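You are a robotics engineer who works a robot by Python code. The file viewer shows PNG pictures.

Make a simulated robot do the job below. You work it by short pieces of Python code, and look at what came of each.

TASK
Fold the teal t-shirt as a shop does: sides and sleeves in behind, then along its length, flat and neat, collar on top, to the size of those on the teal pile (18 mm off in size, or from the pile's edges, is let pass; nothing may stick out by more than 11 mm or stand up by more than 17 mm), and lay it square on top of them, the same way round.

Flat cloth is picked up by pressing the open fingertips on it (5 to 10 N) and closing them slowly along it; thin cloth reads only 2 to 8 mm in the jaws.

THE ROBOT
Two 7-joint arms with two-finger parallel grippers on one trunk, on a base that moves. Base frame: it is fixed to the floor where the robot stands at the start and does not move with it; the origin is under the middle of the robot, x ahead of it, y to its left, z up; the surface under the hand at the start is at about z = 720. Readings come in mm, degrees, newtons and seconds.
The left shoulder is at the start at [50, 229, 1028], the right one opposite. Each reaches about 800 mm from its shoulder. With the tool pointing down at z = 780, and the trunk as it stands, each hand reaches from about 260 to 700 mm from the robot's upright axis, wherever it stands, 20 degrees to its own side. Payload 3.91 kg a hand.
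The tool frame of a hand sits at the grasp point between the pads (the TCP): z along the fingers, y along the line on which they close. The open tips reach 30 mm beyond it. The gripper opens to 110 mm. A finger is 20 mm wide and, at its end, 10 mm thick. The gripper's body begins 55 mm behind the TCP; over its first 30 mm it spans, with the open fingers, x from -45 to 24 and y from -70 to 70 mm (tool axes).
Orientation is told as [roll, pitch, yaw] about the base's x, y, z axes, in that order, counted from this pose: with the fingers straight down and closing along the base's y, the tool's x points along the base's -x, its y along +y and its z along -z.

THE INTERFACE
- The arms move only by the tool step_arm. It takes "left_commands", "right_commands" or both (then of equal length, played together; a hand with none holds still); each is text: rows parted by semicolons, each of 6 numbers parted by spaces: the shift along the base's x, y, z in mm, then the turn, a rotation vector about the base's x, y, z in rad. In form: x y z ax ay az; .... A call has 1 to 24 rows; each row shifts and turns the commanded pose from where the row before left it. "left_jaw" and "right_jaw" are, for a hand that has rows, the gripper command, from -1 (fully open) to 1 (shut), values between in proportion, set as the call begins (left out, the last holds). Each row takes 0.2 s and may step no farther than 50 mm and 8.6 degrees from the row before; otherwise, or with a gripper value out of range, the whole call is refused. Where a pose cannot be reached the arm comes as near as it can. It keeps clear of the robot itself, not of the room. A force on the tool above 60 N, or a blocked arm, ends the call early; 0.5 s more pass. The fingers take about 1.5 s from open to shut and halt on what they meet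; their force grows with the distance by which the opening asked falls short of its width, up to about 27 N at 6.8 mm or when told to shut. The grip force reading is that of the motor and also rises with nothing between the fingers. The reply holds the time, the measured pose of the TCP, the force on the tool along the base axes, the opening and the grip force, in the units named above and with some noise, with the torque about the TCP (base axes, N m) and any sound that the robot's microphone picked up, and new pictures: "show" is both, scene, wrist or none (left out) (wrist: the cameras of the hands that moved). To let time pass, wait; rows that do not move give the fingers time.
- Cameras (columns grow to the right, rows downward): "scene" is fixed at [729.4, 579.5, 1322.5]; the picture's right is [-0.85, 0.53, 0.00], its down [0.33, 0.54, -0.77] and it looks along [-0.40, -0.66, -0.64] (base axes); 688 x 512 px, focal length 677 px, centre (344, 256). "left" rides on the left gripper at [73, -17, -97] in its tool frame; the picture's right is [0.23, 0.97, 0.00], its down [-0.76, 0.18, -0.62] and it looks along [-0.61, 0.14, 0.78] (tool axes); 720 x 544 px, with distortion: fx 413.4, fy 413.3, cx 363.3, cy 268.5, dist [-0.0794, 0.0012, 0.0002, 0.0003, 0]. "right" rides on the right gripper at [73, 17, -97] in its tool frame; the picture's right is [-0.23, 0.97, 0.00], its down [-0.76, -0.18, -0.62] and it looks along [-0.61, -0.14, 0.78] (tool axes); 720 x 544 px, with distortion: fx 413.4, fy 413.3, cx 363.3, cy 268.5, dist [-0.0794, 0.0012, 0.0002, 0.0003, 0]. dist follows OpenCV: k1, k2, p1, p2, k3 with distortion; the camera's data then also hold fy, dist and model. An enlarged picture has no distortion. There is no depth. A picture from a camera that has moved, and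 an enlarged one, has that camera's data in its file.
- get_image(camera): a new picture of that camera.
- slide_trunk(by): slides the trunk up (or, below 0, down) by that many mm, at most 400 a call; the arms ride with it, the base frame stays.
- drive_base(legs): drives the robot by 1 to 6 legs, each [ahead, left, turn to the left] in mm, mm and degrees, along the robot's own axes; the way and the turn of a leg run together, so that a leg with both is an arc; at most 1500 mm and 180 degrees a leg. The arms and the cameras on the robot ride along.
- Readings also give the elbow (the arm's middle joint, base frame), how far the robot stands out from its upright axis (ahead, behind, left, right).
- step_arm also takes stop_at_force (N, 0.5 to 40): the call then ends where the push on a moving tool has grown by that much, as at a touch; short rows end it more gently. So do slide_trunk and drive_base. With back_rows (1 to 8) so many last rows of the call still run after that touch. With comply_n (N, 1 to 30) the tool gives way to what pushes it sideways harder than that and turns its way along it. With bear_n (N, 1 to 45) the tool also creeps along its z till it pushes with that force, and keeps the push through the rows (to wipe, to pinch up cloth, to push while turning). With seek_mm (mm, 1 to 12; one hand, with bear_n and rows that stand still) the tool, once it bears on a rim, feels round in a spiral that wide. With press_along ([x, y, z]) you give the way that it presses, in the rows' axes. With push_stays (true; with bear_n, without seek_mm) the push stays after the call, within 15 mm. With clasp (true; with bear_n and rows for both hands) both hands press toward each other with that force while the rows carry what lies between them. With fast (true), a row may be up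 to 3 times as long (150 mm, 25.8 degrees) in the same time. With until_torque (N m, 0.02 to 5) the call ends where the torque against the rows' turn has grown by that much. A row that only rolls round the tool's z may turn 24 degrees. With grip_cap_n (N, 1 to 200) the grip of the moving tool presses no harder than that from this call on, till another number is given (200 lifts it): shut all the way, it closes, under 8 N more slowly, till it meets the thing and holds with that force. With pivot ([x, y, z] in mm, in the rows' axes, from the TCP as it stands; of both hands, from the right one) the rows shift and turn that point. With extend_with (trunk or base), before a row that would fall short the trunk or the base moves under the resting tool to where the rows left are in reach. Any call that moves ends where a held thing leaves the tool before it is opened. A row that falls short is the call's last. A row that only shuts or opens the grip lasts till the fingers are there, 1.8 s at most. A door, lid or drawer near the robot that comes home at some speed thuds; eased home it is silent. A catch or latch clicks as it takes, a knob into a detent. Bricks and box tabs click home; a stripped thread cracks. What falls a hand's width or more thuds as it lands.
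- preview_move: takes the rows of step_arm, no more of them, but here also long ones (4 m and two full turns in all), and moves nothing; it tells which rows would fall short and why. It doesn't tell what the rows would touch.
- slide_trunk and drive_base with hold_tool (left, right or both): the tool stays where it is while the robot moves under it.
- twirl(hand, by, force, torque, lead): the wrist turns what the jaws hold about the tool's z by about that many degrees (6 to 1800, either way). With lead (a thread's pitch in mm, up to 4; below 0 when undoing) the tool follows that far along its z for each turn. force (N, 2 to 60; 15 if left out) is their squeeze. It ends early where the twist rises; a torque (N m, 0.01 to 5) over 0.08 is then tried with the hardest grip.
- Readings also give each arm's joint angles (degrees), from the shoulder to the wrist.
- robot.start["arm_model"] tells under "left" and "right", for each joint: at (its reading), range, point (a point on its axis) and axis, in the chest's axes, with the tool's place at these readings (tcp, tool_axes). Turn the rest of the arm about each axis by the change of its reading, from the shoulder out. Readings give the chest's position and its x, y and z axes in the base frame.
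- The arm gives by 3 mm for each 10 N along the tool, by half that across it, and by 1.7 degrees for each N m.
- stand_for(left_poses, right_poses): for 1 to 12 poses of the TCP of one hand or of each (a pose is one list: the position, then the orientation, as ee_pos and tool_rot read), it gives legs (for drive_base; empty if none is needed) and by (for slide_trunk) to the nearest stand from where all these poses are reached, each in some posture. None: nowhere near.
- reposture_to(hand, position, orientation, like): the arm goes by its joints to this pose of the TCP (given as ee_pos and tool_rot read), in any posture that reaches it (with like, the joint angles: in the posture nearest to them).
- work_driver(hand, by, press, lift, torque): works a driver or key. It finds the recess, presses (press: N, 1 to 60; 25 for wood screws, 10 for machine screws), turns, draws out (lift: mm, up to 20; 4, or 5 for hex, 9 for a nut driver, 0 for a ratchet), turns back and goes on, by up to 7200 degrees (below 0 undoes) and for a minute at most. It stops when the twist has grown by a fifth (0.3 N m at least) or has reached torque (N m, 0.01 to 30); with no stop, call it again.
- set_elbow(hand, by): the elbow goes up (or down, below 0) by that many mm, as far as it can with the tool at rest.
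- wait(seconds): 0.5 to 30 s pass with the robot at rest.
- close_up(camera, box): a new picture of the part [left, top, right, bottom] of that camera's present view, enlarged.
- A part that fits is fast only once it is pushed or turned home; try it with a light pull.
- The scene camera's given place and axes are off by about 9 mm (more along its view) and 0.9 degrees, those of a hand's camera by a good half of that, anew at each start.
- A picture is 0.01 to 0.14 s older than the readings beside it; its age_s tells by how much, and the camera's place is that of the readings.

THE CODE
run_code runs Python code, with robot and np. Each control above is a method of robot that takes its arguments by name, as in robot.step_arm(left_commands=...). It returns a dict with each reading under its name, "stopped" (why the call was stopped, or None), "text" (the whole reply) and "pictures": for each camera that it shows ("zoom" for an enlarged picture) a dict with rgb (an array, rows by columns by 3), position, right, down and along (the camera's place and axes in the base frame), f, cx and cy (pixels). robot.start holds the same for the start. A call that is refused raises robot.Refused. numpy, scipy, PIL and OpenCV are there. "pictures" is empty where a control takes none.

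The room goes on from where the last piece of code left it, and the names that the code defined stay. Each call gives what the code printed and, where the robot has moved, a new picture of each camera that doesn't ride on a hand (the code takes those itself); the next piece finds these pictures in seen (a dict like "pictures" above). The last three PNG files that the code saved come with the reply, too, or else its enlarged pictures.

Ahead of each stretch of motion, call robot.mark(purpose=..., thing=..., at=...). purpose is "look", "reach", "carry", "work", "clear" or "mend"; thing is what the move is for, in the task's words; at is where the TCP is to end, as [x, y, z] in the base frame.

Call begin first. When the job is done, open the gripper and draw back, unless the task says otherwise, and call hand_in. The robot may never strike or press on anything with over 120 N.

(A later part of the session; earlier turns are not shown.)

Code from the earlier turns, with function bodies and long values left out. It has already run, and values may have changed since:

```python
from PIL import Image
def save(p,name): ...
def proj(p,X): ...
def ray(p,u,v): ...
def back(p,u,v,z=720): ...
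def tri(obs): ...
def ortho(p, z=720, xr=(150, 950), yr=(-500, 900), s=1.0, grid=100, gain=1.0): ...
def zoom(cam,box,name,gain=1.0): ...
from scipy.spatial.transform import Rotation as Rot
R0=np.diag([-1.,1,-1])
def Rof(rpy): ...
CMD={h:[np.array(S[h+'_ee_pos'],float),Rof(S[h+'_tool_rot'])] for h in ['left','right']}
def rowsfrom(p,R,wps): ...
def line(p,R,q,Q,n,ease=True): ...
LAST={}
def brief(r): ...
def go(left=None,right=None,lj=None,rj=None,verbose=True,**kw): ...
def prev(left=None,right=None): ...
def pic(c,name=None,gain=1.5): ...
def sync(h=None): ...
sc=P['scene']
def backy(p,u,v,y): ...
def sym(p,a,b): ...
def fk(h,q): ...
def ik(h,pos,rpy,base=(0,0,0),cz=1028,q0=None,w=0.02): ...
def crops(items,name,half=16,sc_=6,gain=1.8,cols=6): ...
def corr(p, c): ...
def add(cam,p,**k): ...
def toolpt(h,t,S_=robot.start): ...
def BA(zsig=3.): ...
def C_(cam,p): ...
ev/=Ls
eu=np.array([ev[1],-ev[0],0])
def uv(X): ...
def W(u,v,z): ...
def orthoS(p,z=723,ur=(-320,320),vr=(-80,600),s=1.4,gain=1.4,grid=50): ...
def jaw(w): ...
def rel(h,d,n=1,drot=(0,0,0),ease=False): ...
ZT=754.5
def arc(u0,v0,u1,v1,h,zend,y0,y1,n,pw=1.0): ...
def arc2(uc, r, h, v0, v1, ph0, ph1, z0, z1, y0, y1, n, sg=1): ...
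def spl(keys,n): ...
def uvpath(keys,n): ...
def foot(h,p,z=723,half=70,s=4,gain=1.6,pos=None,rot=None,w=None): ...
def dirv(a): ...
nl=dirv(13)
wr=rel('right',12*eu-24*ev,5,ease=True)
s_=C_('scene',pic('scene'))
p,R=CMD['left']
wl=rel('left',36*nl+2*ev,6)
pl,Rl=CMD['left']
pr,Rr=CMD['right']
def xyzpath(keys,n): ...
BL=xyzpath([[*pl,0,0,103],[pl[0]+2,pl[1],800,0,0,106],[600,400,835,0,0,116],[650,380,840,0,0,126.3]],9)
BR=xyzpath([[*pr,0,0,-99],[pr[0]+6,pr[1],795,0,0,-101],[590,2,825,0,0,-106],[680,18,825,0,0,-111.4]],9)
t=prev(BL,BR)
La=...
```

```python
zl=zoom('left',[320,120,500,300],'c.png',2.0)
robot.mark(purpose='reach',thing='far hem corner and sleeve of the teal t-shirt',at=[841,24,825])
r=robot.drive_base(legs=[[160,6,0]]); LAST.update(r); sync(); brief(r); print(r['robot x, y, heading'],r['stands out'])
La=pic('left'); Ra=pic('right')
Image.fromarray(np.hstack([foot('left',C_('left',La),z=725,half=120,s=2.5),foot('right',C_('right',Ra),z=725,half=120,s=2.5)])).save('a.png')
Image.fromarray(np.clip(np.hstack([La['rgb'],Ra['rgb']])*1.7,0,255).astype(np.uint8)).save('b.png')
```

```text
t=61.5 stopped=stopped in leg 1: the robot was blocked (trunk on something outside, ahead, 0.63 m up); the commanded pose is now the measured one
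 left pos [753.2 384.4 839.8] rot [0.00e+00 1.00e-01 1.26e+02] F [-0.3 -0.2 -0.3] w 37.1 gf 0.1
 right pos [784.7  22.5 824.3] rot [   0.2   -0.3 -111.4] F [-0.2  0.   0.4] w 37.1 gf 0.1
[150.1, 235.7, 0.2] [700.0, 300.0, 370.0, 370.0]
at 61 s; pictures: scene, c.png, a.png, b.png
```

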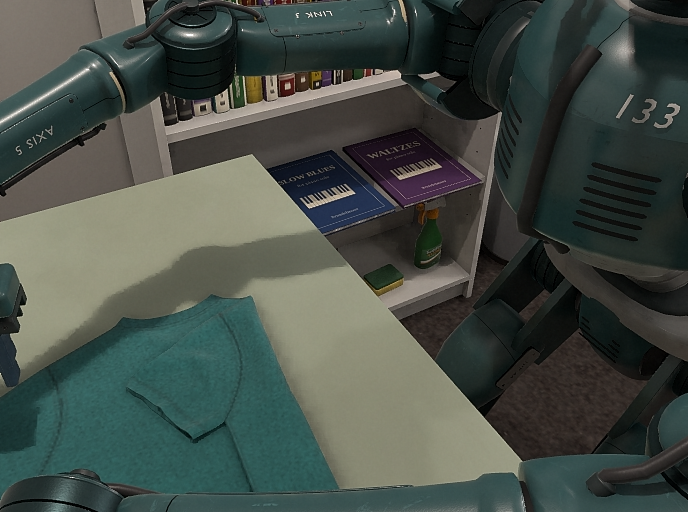

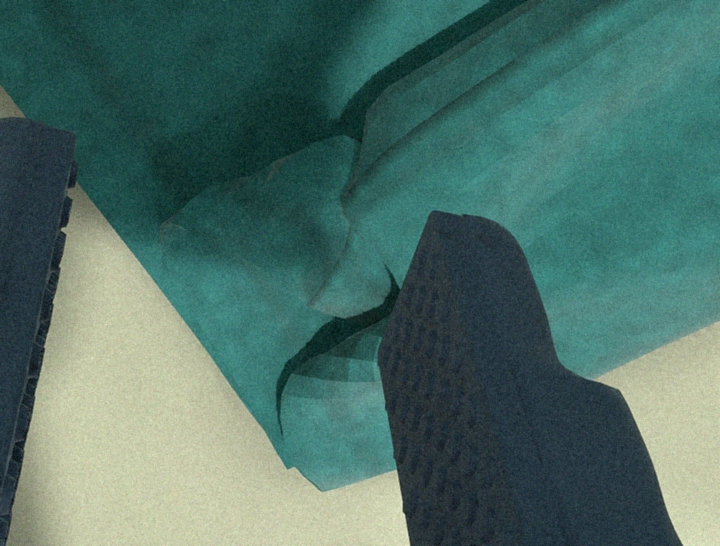

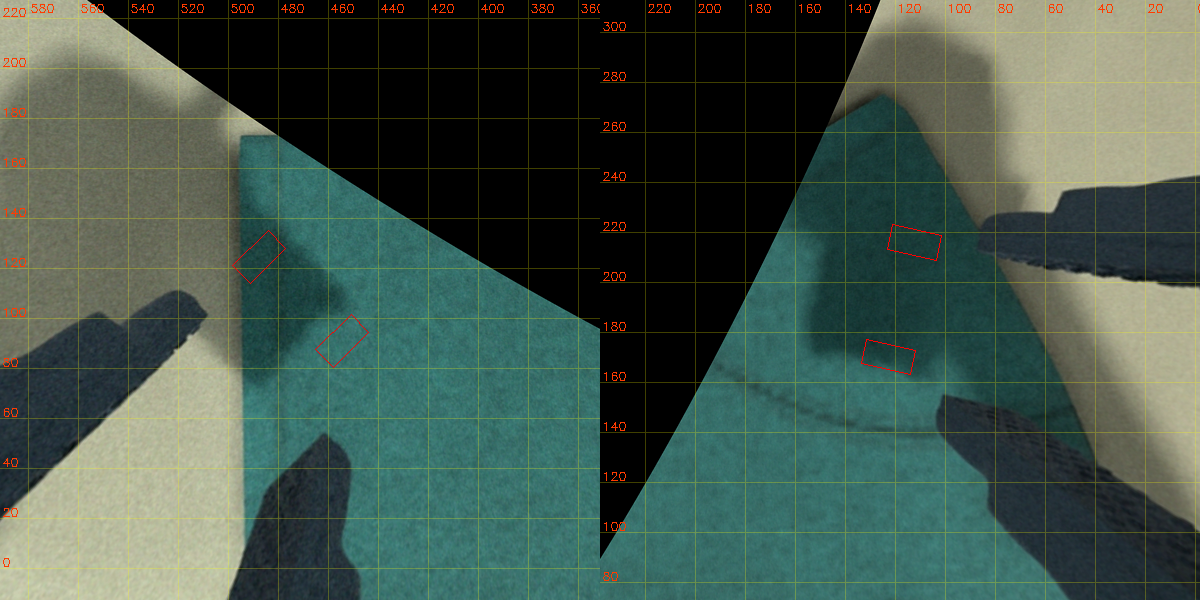

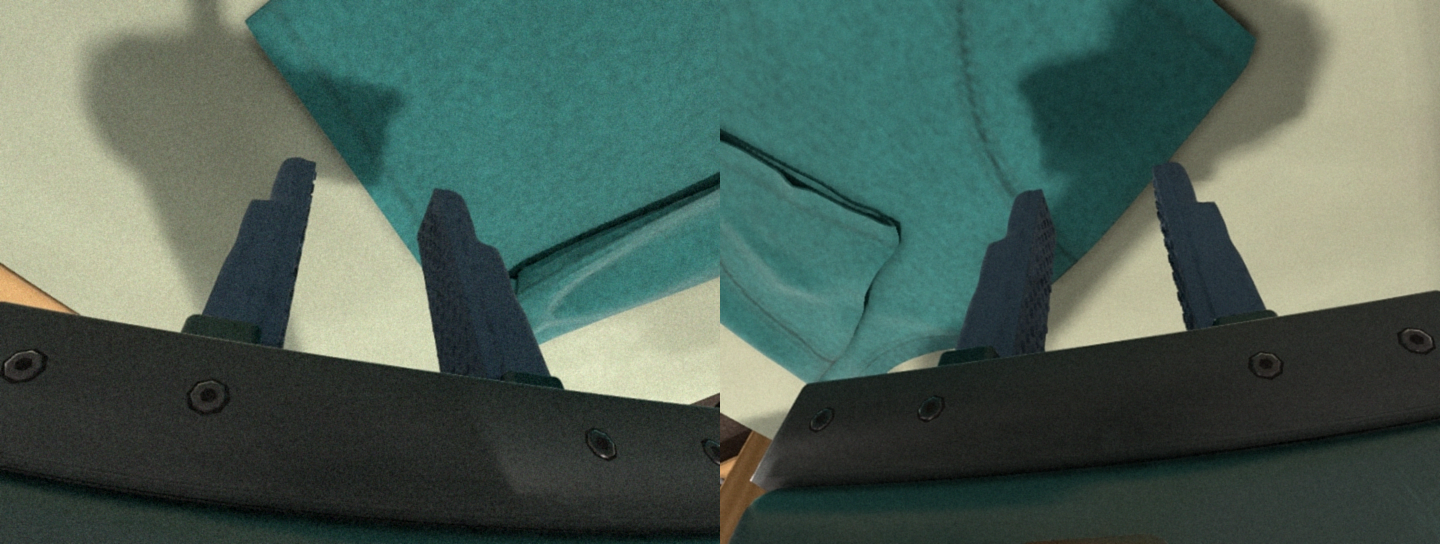

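```python
print(LAST['chest position'],LAST['left_joint angles'],LAST['right_joint angles'])
s_=pic('scene'); crops([('tab',s_,252,154),('tab0',sc,252,154),('e',s_,450,381),('e0',sc,450,381)],'a.png',cols=4)
base=(*LAST['chest position'][:2],0.2)
def tilt(yaw,deg,az):  # fingers lean toward azimuth az by deg
    return Rot.from_rotvec(-np.radians(deg)*np.cross([0,0,1],dirv(az)))*Rof([0,0,yaw])
print(tilt(0,20,0).apply([0,0,-1]))
for t_ in [0,8,12,16]:
    print(t_,ik('right',W(247,130,755),tilt(-111.4,t_,-21.4),base,q0=LAST['right_joint angles']),ik('left',W(151,473,755),tilt(126.3,t_/2,-53.7),base,q0=LAST['left_joint angles']))
print(ik('right',W(205,135,755),tilt(-111.4,0,-21.4),base,q0=LAST['right_joint angles']))
print(prev(line(*CMD['left'],W(151,473,755),[0,0,126.3],4),line(*CMD['right'],W(205,135,755),[0,0,-111.4],4)))
```

```text
[148.3, 237.3, 1026.8] [98.1, 17.0, -107.4, 54.2, -74.8, 82.5, -19.0] [94.8, 17.7, -107.9, 40.7, -74.8, 83.0, -47.2]
[ 0.34202014  0.         -0.93969262]
0 (array([  83.,    2., -106.,    8.,  -75.,   76.,  -63.]), 25.6, array([507.,  17., 987.])) (array([  84.,   -3., -107.,   12.,  -75.,   80.,  -39.]), 0.2, array([504., 435., 989.]))
8 (array([  83.,    1., -109.,    8.,  -76.,   72.,  -61.]), 8.3, array([506.,  22., 985.])) (array([  86.,    6., -107.,   28.,  -75.,   75.,  -33.]), 0.0, array([ 507.,  479., 1000.]))
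12 (array([  84.,    2., -110.,   11.,  -78.,   70.,  -58.]), 0.1, array([507.,  15., 987.])) (array([  86.,    8., -106.,   32.,  -75.,   73.,  -32.]), 0.0, array([ 506.,  492., 1002.]))
16 (array([  87.,   10., -112.,   30.,  -83.,   64.,  -47.]), 0.0, array([ 507.,  -27., 1003.])) (array([  86.,   10., -106.,   36.,  -75.,   71.,  -31.]), 0.0, array([ 505.,  504., 1003.]))
(array([  85.,    8., -108.,   22.,  -75.,   79.,  -55.]), 0.0, array([507., -13., 997.]))
every row is in reach
at 61 s; pictures: scene, a.png
```

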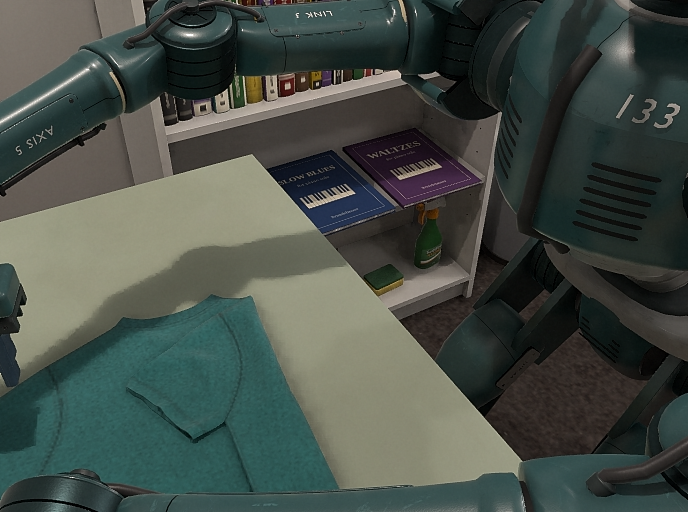

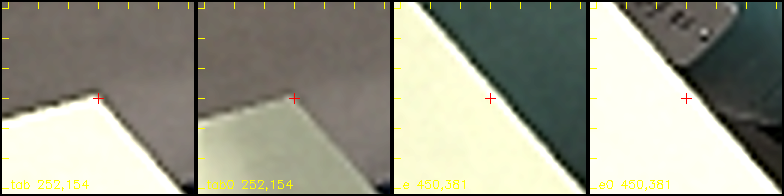

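```python
def tcp_for(tip,Q,off=(0,0,30)):  # TCP that puts the tool point off at tip
    return np.array(tip,float)-Q.as_matrix()@R0@np.array(off,float)
ZC=ZT-30
QL=tilt(126.3,7,-53.7); QR=tilt(-111.4,15,-21.4)
print((QR.as_matrix()@R0)[:,1])
pL=tcp_for(W(152.5,474.5,ZC+11),QL); pR=tcp_for(W(231,136,ZC+11),QR,(0,-21,30))
BL=line(*CMD['left'],pL,QL,7); BR=line(*CMD['right'],pR,QR,7)
t=prev(BL,BR); print(t,uv(pR),pR)
if 'every row' in t:
    robot.mark(purpose='reach',thing='far hem corner and sleeve of the teal t-shirt',at=list(pR))
    r=go(BL,BR,jaw(32),jaw(32)); print(r['left_joint angles'],r['right_joint angles'],r['chest position'])
    La=pic('left'); Ra=pic('right')
    Image.fromarray(np.hstack([foot('left',C_('left',La),z=725),foot('right',C_('right',Ra),z=725)])).save('a.png')
    Image.fromarray(np.clip(np.hstack([La['rgb'],Ra['rgb']])*1.7,0,255).astype(np.uint8)).save('b.png')
```

```text
[ 0.89933086 -0.35244391  0.25881905]
every row is in reach [243.2 133.2] [836.65227745  30.36598829 769.91297474]
t=63.4 stopped=None
 left pos [796.2 385.1 764.5] rot [  0.    6.9 126.3] F [-0.3  0.6 -0.1] w 32.0 gf 0.0
 right pos [837.1  29.9 769.8] rot [ 1.500e+01  1.000e-01 -1.114e+02] F [ 0.2 -0.3  0.4] w 32.0 gf 0.0
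[87.4, 10.9, -105.2, 36.0, -75.1, 72.8, -30.4] [88.4, 10.9, -110.9, 31.5, -83.0, 66.6, -46.2] [148.5, 237.3, 1026.8]
at 63 s; pictures: scene, a.png, b.png
```

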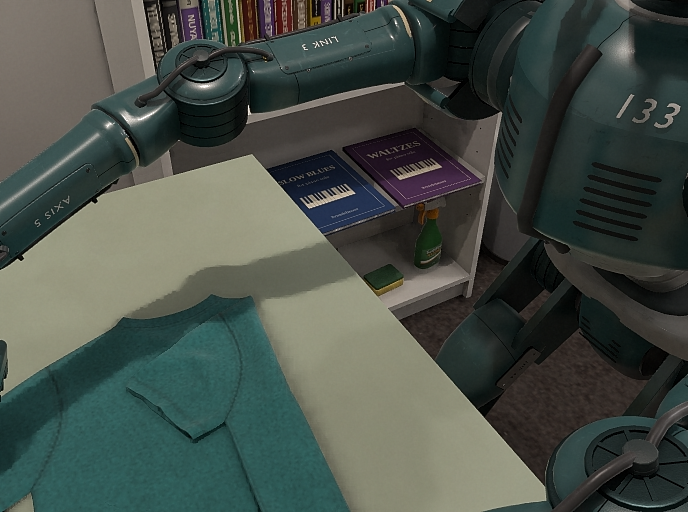

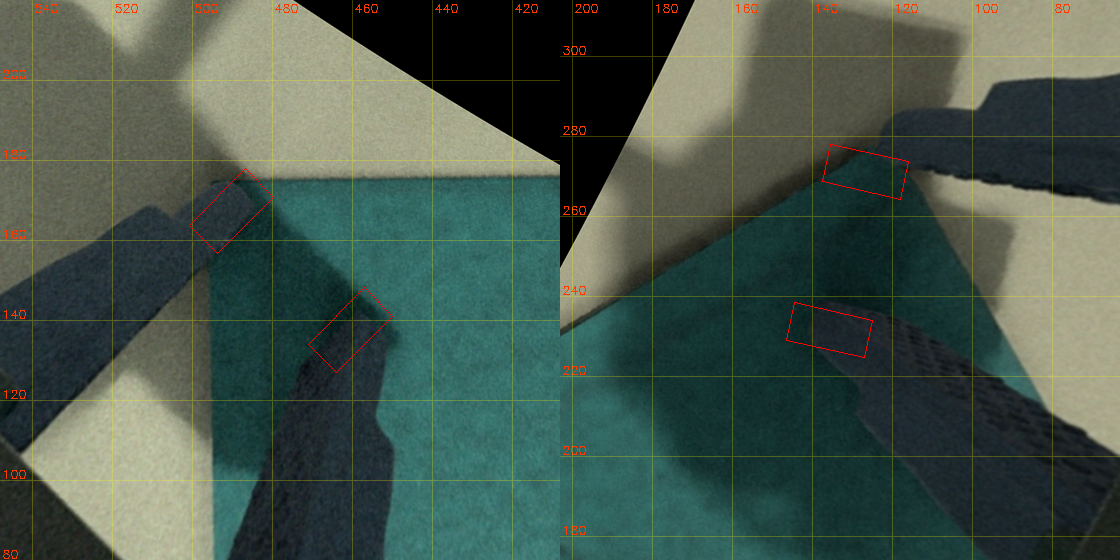

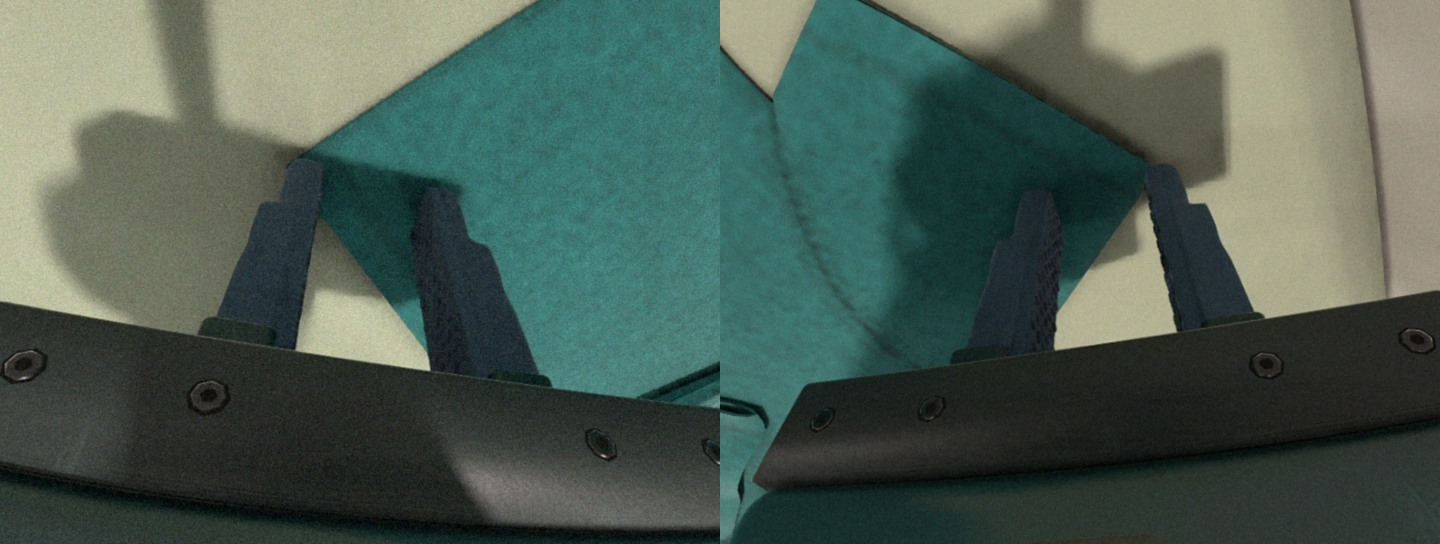

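```python
wl=rel('left',[0,0,-4],2); wr=rel('right',-2*dirv(-21.4)+[0,0,-4],2); wl+=[wl[-1]]*4; wr+=[wr[-1]]*4
r=go(wl,wr,bear_n=6); sync()
pr,Rr=CMD['right']; c0=pr+Rr.as_matrix()@R0@np.array([0,-21,30.]); print(uv(c0),c0)
wr=[]
for i in range(1,9):
    s=i/8; Q=tilt(-111.4,15*(1-s),-21.4); wr.append((tcp_for(c0-46*s*dirv(-21.4),Q,(0,-21,30)),Q))
wl=rel('left',-3*dirv(36.3),8)
t=prev(wl,wr); print(t)
if 'every row' in t and r['right_contact_force'][2]>3:
    robot.mark(purpose='work',thing='far sleeve of the teal t-shirt',at=list(wr[-1][0]))
    r=go(wl,wr,bear_n=6); sync(); print(r['right_joint angles'],r['chest position'])
    La=pic('left'); Ra=pic('right')
    Image.fromarray(np.clip(np.hstack([La['rgb'],Ra['rgb']])*1.7,0,255).astype(np.uint8)).save('b.png')
```

```text
t=64.7 stopped=None
 left pos [797.  384.3 758.2] rot [ -0.2   7.1 126.3] F [-0.2  1.2  6.8] w 32.0 gf 0.1
 right pos [836.2  30.5 761.9] rot [  15.     0.2 -111.3] F [-0.2 -0.1  6.4] w 31.7 gf 0.1
[230.6 136.2] [824.5789811   35.15977674 727.48723492]
every row is in reach
t=66.7 stopped=None
 left pos [795.2 383.1 758.4] rot [ -0.2   7.1 126.3] F [0.8 0.8 4.7] w 32.0 gf 0.2
 right pos [803.   43.6 756.5] rot [ 1.000e-01  1.000e-01 -1.113e+02] F [ 1.5 -0.6  5.1] w 31.7 gf 0.0
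[84.3, 3.5, -105.8, 14.2, -75.6, 80.5, -58.4] [148.0, 237.4, 1026.7]
at 67 s; pictures: scene, b.png
```

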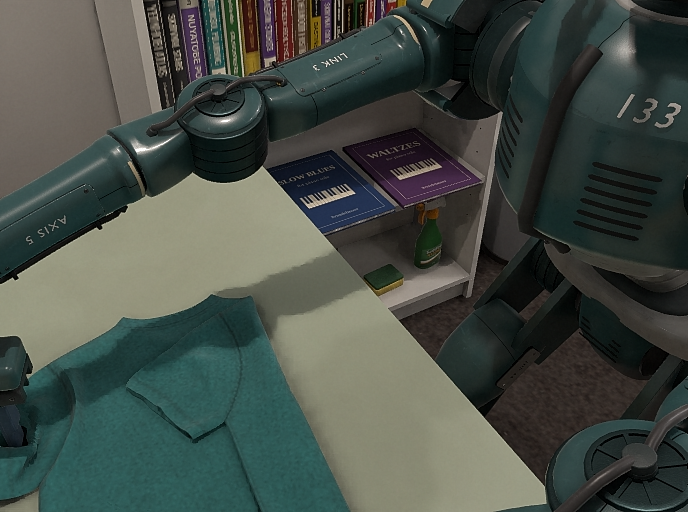

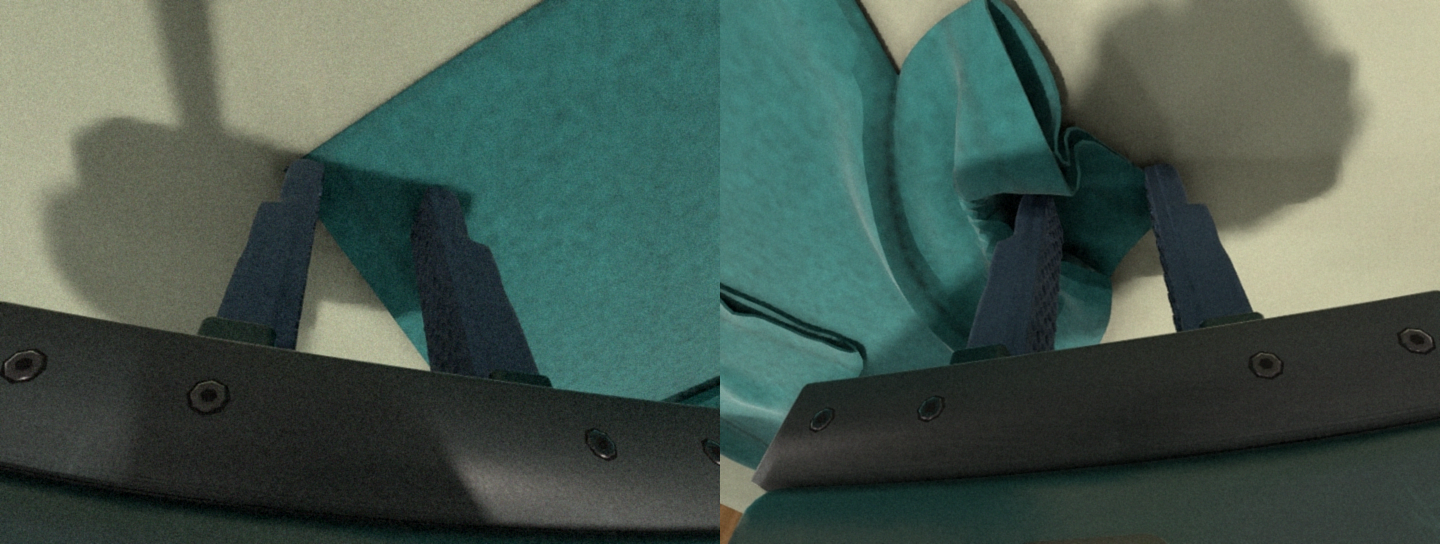

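```python
robot.mark(purpose='work',thing='pinch the far hem corner and sleeve',at=list(CMD['right'][0]))
for w_,n in [(22,2),(12,2),(0,4)]:
    wl=rel('left',-dirv(36.3)*4,2); wr=rel('right',-dirv(-21.4)*1.5,2)
    wl+= [wl[-1]]*(n-2); wr+=[wr[-1]]*(n-2)
    r=go(wl,wr,jaw(w_),jaw(w_),bear_n=7); sync()
La=pic('left'); Ra=pic('right')
Image.fromarray(np.clip(np.hstack([La['rgb'],Ra['rgb']])*1.7,0,255).astype(np.uint8)).save('b.png')
print(uv(CMD['left'][0]),uv(CMD['right'][0]))
```

```text
t=67.9 stopped=None
 left pos [791.4 379.3 758.1] rot [-1.000e-01  7.300e+00  1.264e+02] F [0.  0.5 6.1] w 21.6 gf 0.0
 right pos [801.3  44.8 756.6] rot [   0.2   -0.3 -111.3] F [ 1.1 -1.   6.8] w 22.0 gf 0.0
t=68.8 stopped=None
 left pos [789.4 378.  758.1] rot [ -0.2   7.  126.4] F [1.2 1.6 7.2] w 11.5 gf 0.3
 right pos [800.1  45.6 756.6] rot [ 1.000e-01  0.000e+00 -1.113e+02] F [2.  0.  7.3] w 11.9 gf 0.5
t=69.9 stopped=None
 left pos [785.3 375.2 758. ] rot [ -0.2   7.1 126.5] F [-0.8  1.5  8. ] w 4.0 gf 7.4
 right pos [798.5  46.  756.7] rot [ 2.000e-01  1.000e-01 -1.114e+02] F [1.5 0.3 6.2] w 2.9 gf 6.1
[140.5 466.4] [203.1 143. ]
at 70 s; pictures: scene, b.png
```

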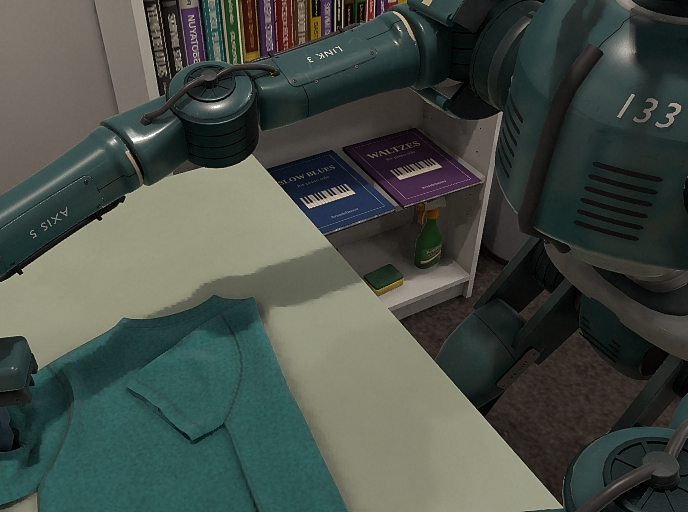

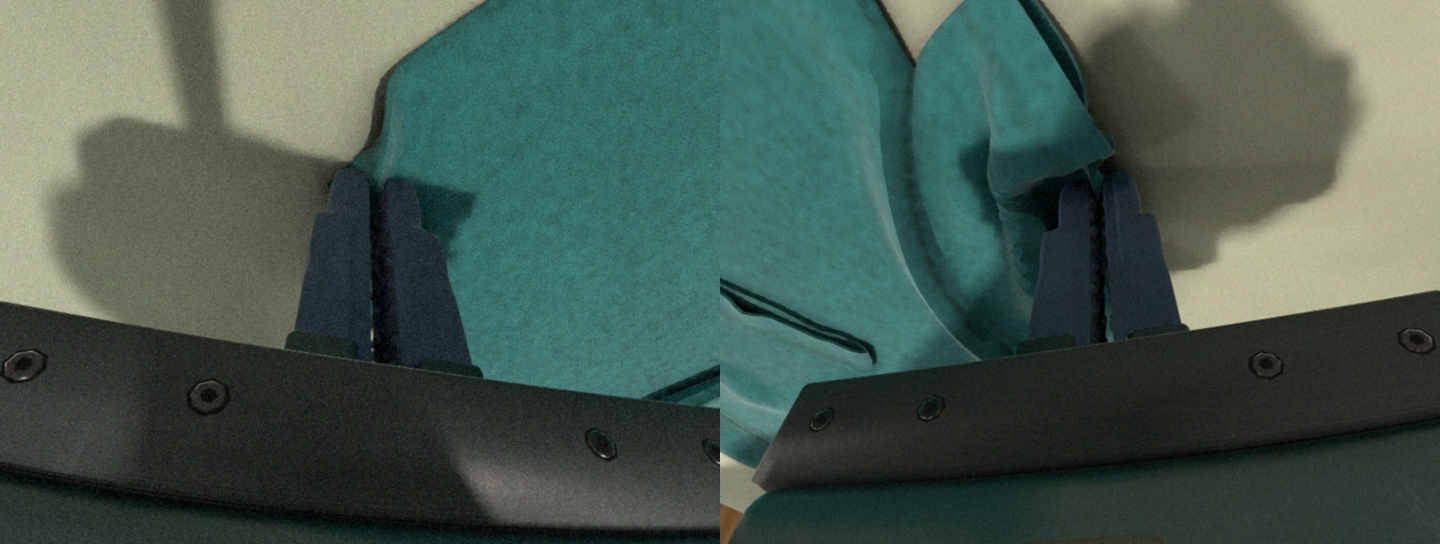

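```python
ZT=755.5
def uvt(keys,n): return [(W(u,v,ZT+z),tilt(y,t_,y-180)) for u,v,z,y,t_ in spl(keys,n)]
BL=uvt([(140.5,466.4,2,126.4,7),(140,465.5,10,123,5),(139,465,17,118,2.5),(137,464.5,24,112,0)],6)
BR=uvt([(203,143,1,-111.4,0),(204,140,30,-110.5,0),(204,137,62,-110,0),(202,135,91,-108,0)],6)
t=prev(BL,BR); print(t)
if 'every row' in t:
    robot.mark(purpose='work',thing='fold the far side and sleeve in',at=list(W(-25,134,ZT+17)))
    r=go(BL,BR,1,1)
    La=pic('left'); Ra=pic('right')
    Image.fromarray(np.clip(np.hstack([La['rgb'],Ra['rgb']])*1.7,0,255).astype(np.uint8)).save('b.png')
    s_=C_('scene',pic('scene'))
    Image.fromarray(orthoS(s_,z=727,ur=(-160,220),vr=(-40,400),s=2.2,grid=20)).save('a.png')
```

```text
every row is in reach
t=71.6 stopped=None
 left pos [781.  373.8 774.9] rot [  0.4   0.  112. ] F [ 0.1  0.  -0.2] w 4.0 gf 6.3
 right pos [795.8  38.1 841.9] rot [   0.    -0.3 -107.9] F [-0.1  0.3  0. ] w 2.9 gf 5.6
at 72 s; pictures: scene, b.png, a.png
```

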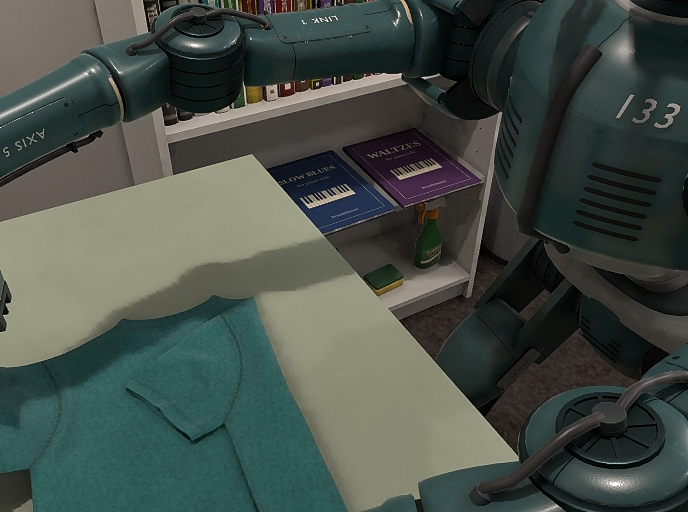

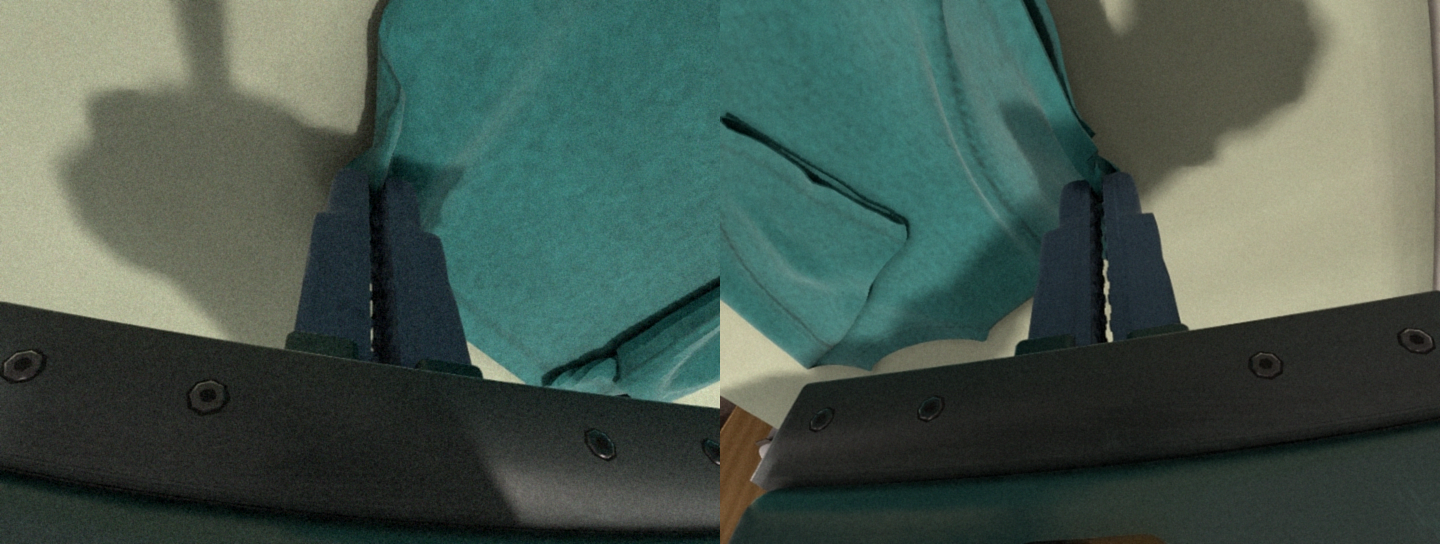

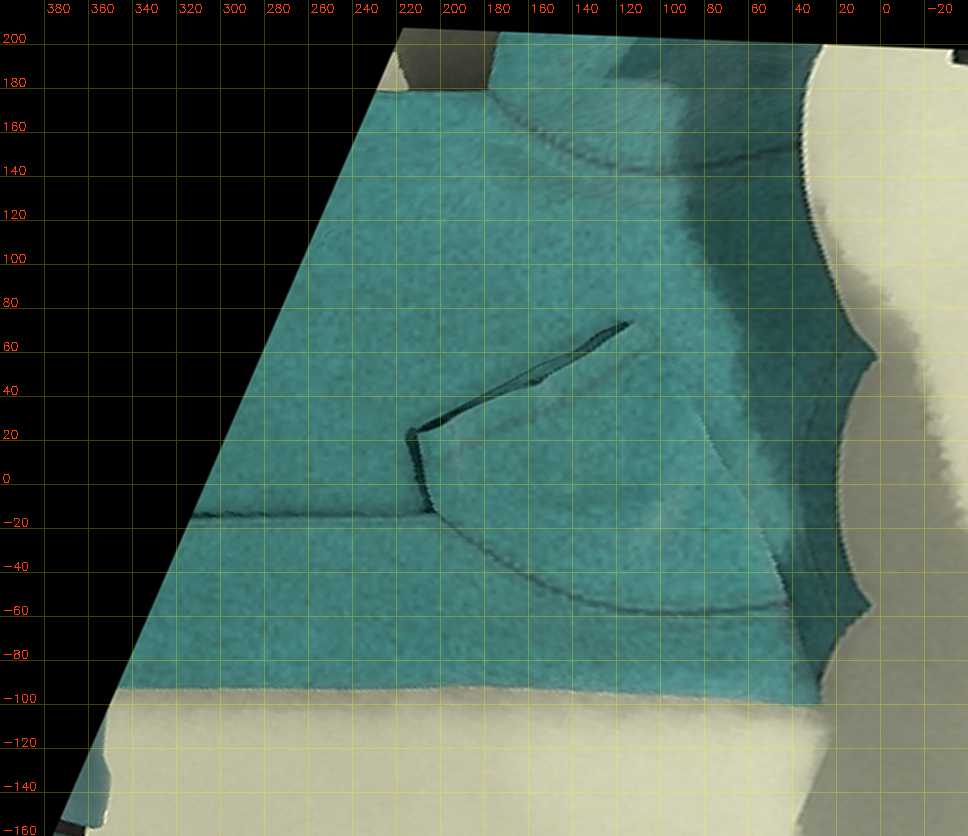

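```python
sync(); print(uv(CMD['left'][0]),uv(CMD['right'][0]))
BL=uvpath([(137,464.5,20,112),(130,464.5,32,104),(119,465,41,94),(106,465,46,82),(93,465,45,70),(80,465,40,59),(69,465,33,49),(61,465.5,24,41),(55,466,14,36.3)],16)
BR=uvpath([(202,135,87,-108),(180,135,99,-106),(150,135,113,-103),(112,134,123,-99),(72,134,116,-95),(38,134,95,-92),(12,134,68,-89),(-9,134,40,-87),(-21,134,17,-86)],16)
t=prev(BL,BR); print(t)
if 'every row' in t:
    r=go(BL,BR,1,1)
    La=pic('left'); Ra=pic('right')
    Image.fromarray(np.clip(np.hstack([La['rgb'],Ra['rgb']])*1.7,0,255).astype(np.uint8)).save('b.png')
    s_=C_('scene',pic('scene'))
    Image.fromarray(orthoS(s_,z=729,ur=(-160,160),vr=(-40,400),s=2.2,grid=20)).save('a.png')
    Image.fromarray(np.hstack([foot('left',C_('left',La),z=729,half=100,s=3),foot('right',C_('right',Ra),z=729,half=100,s=3)])).save('c.png')
```

```text
[136.5 464.4] [201.7 134.7]
every row is in reach
t=75.8 stopped=None
 left pos [700.4 387.1 770.2] rot [-0.1 -0.3 36.1] F [ 0.2  0.  -0.1] w 4.0 gf 7.3
 right pos [575.4  71.2 772.8] rot [ -0.1   0.2 -86.2] F [0.1 0.4 0.6] w 2.9 gf 6.1
at 76 s; pictures: scene, b.png, a.png, c.png
```

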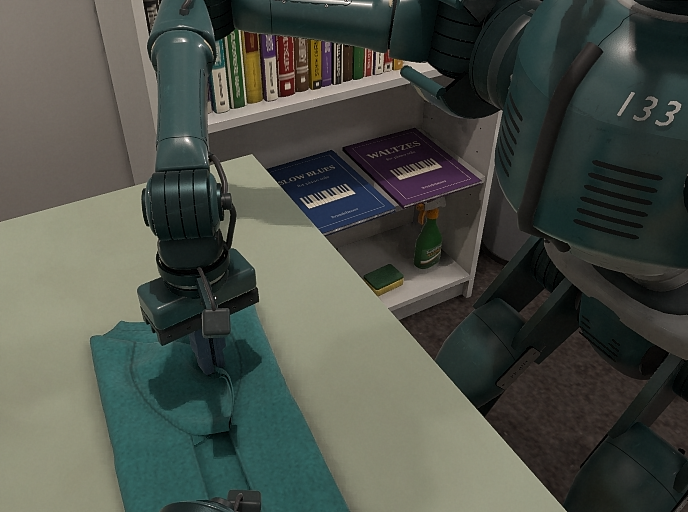

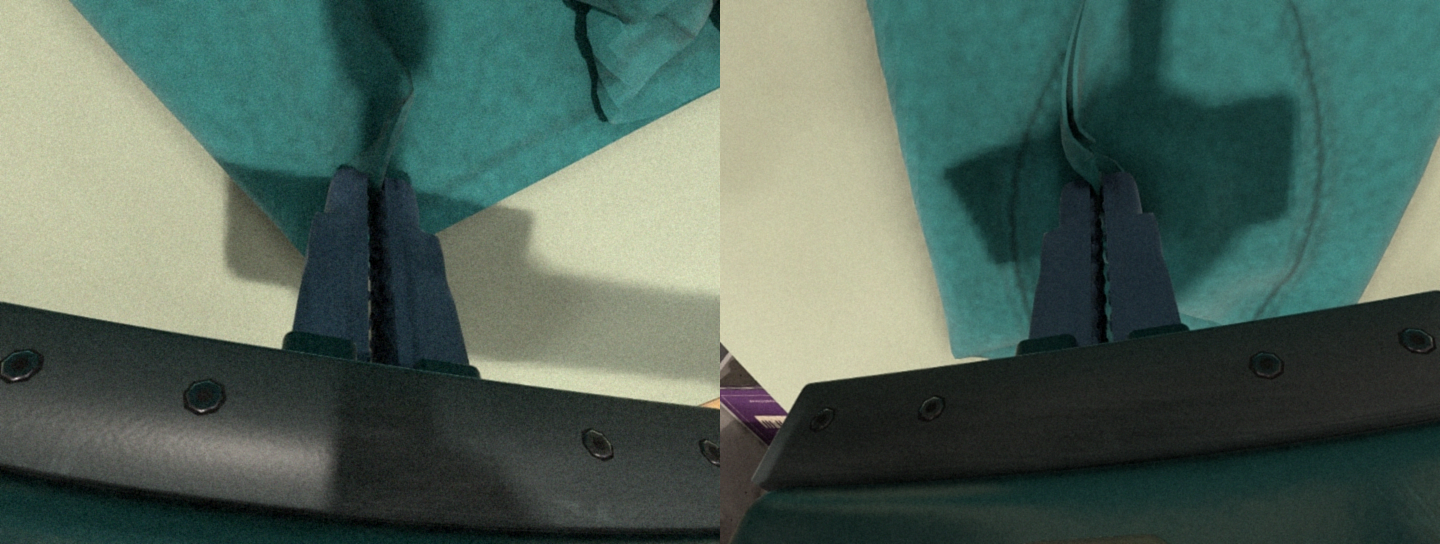

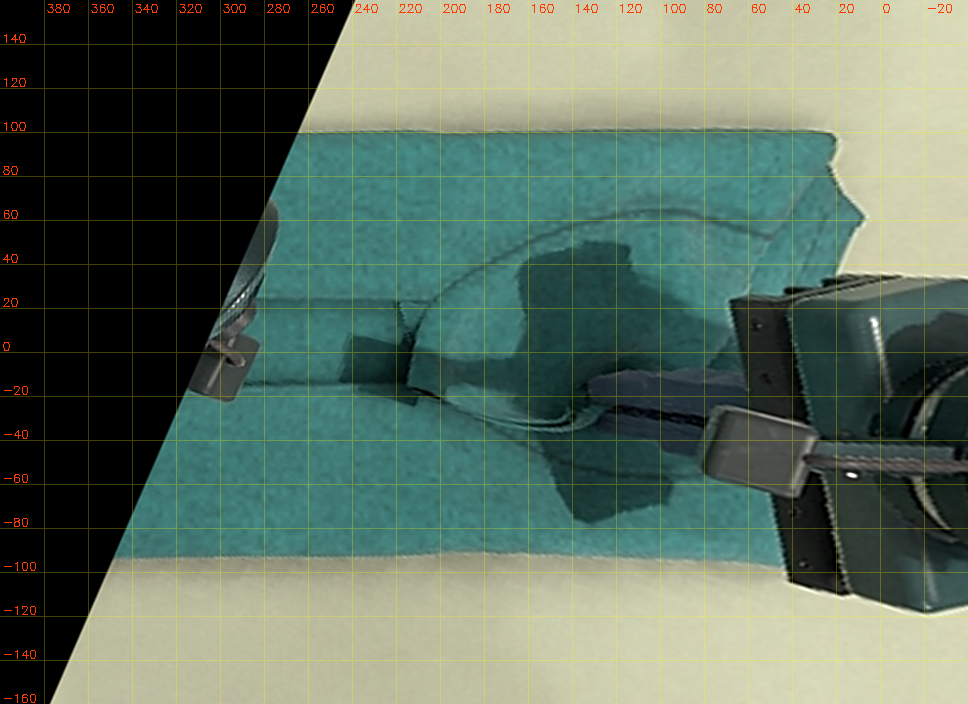

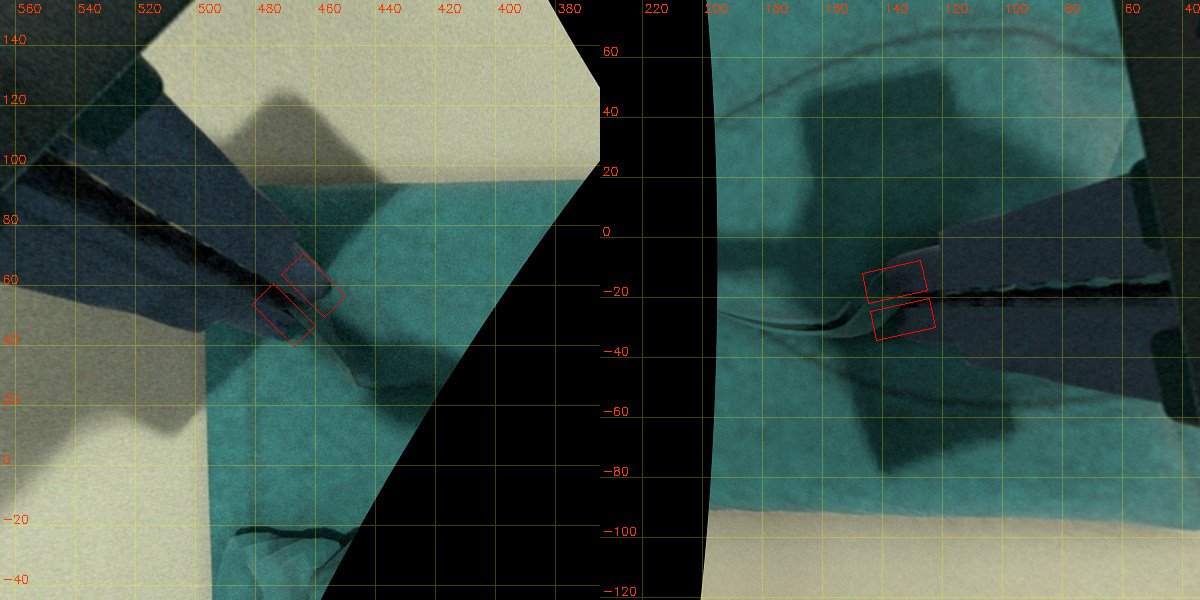

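```python
BL=uvpath([(55,466,14,36.3),(55,466,11,36.3),(53,468,7.5,36.3),(42,479,6.5,36.3),(28,493,6.5,36.3),(14,507,7,36.3),(6,514,20,36.3),(4,516,55,36.3)],14)
BR=uvpath([(-21,134,17,-86),(-21,134,14,-86),(-24,133,10.5,-86),(-39,130,9.5,-86),(-57,126,9.5,-86),(-74,122,11,-86),(-83,120,24,-86),(-85,120,58,-86)],14)
t=prev(BL,BR); print(t)
if 'every row' in t:
    robot.mark(purpose='clear',thing='far side of the teal t-shirt',at=list(BR[-1][0]))
    r=go(BL,BR,jaw(24),jaw(24))
    La=pic('left'); Ra=pic('right')
    Image.fromarray(np.clip(np.hstack([La['rgb'],Ra['rgb']])*1.7,0,255).astype(np.uint8)).save('b.png')
    s_=C_('scene',pic('scene'))
    Image.fromarray(orthoS(s_,z=729,ur=(-160,160),vr=(-40,400),s=2.2,grid=20)).save('a.png')
    Image.fromarray(orthoS(C_('left',La),z=729,ur=(-130,130),vr=(380,560),s=3,grid=20,gain=1.8)).save('c.png')
```

```text
every row is in reach
t=79.0 stopped=None
 left pos [657.4 444.1 810.7] rot [-0.1 -0.3 36.1] F [ 0.1 -0.2 -0.3] w 23.8 gf 0.0
 right pos [509.4  66.3 813.4] rot [  0.    0.1 -86.2] F [-0.1  0.2  0.1] w 23.8 gf 0.2
at 79 s; pictures: scene, b.png, a.png, c.png
```

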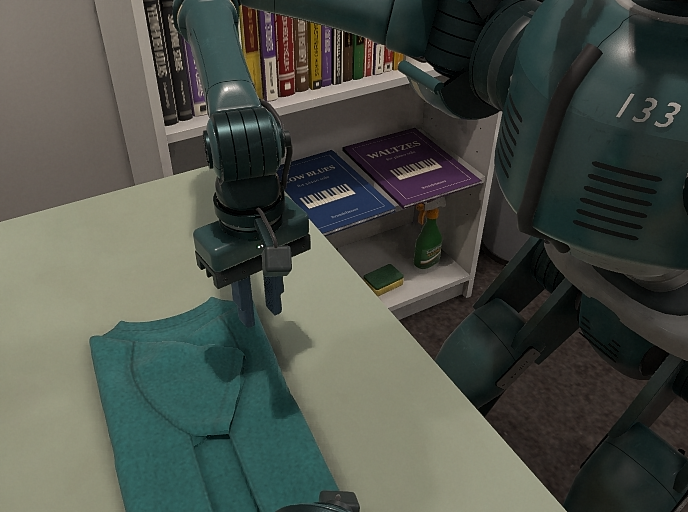

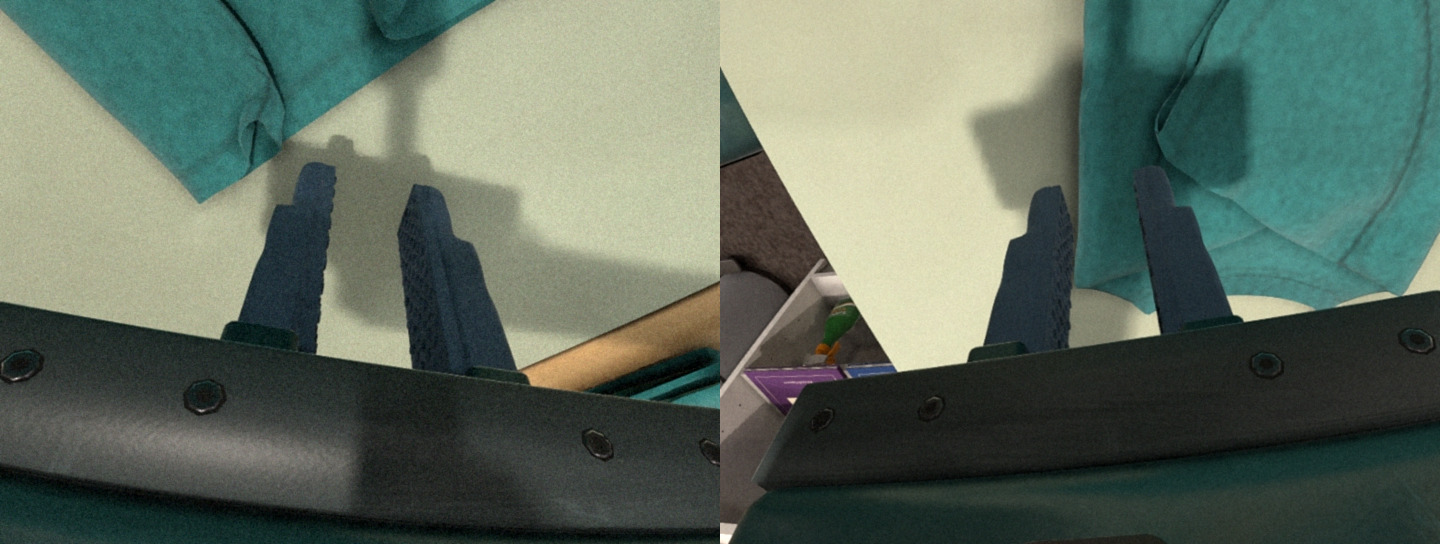

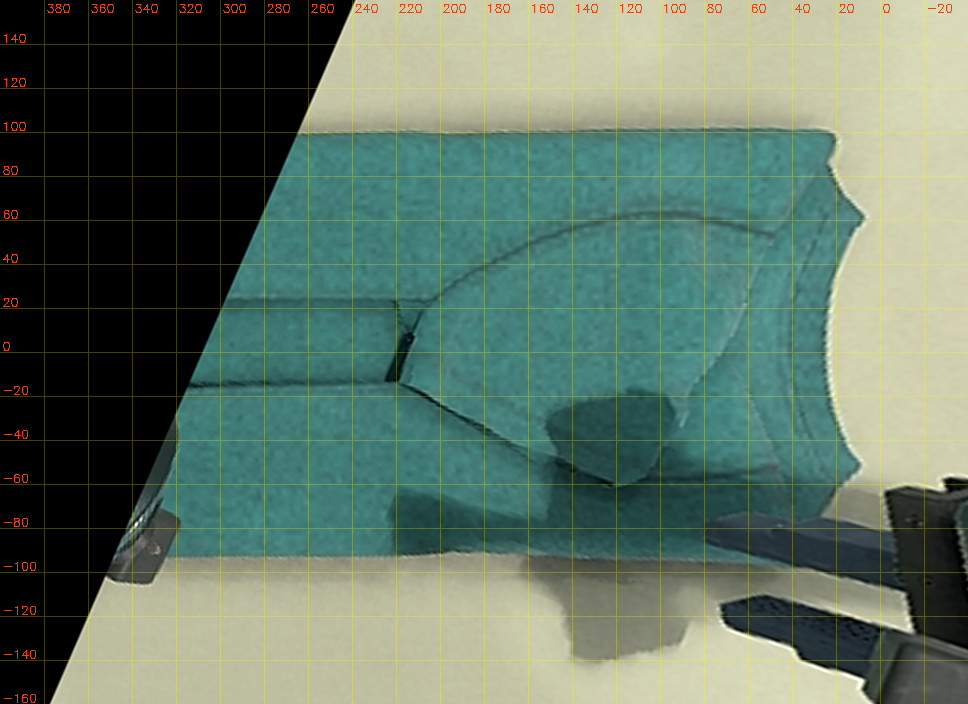

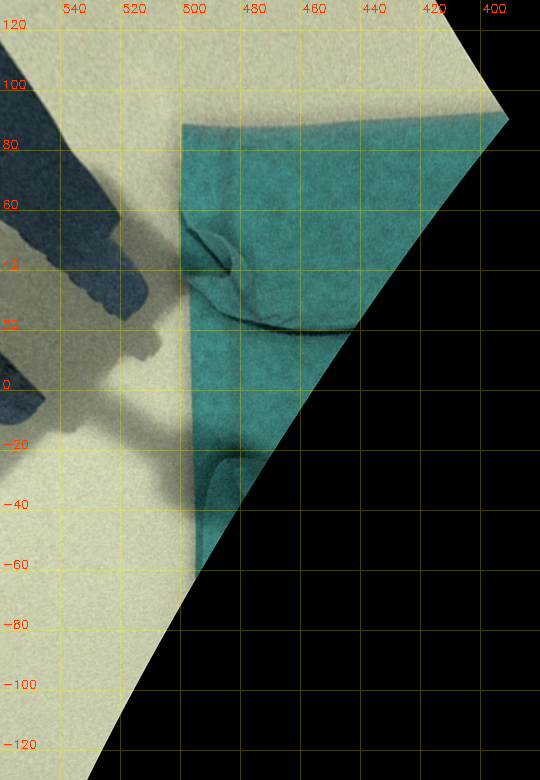

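```python
BL=uvpath([(4,516,55,36.3),(0,490,62,50),(-4,455,58,68),(-5,436,40,81.3)],8)
BR=uvpath([(-85,120,58,-86),(-55,100,58,-90),(-15,78,45,-95),(3,70,22,-98.7)],8)
t=prev(BL,BR); print(t)
if 'every row' in t:
    robot.mark(purpose='reach',thing='hem and collar ends of the teal t-shirt',at=list(BL[-1][0]))
    r=go(BL,BR,jaw(84),jaw(105))
    La=pic('left'); Ra=pic('right')
    Image.fromarray(np.clip(np.hstack([La['rgb'],Ra['rgb']])*1.7,0,255).astype(np.uint8)).save('b.png')
    Image.fromarray(np.hstack([foot('left',C_('left',La),z=730,half=110,s=3),foot('right',C_('right',Ra),z=730,half=110,s=3)])).save('c.png')
```

```text
every row is in reach
t=81.1 stopped=None
 left pos [636.6 367.  795.3] rot [ 0.  -0.2 81.2] F [ 0.  -0.1 -0.1] w 83.5 gf 0.1
 right pos [589.6   4.1 777.1] rot [ -0.5  -0.1 -98.9] F [-0.2 -0.3  0.3] w 104.4 gf 0.0
at 81 s; pictures: scene, b.png, c.png
```

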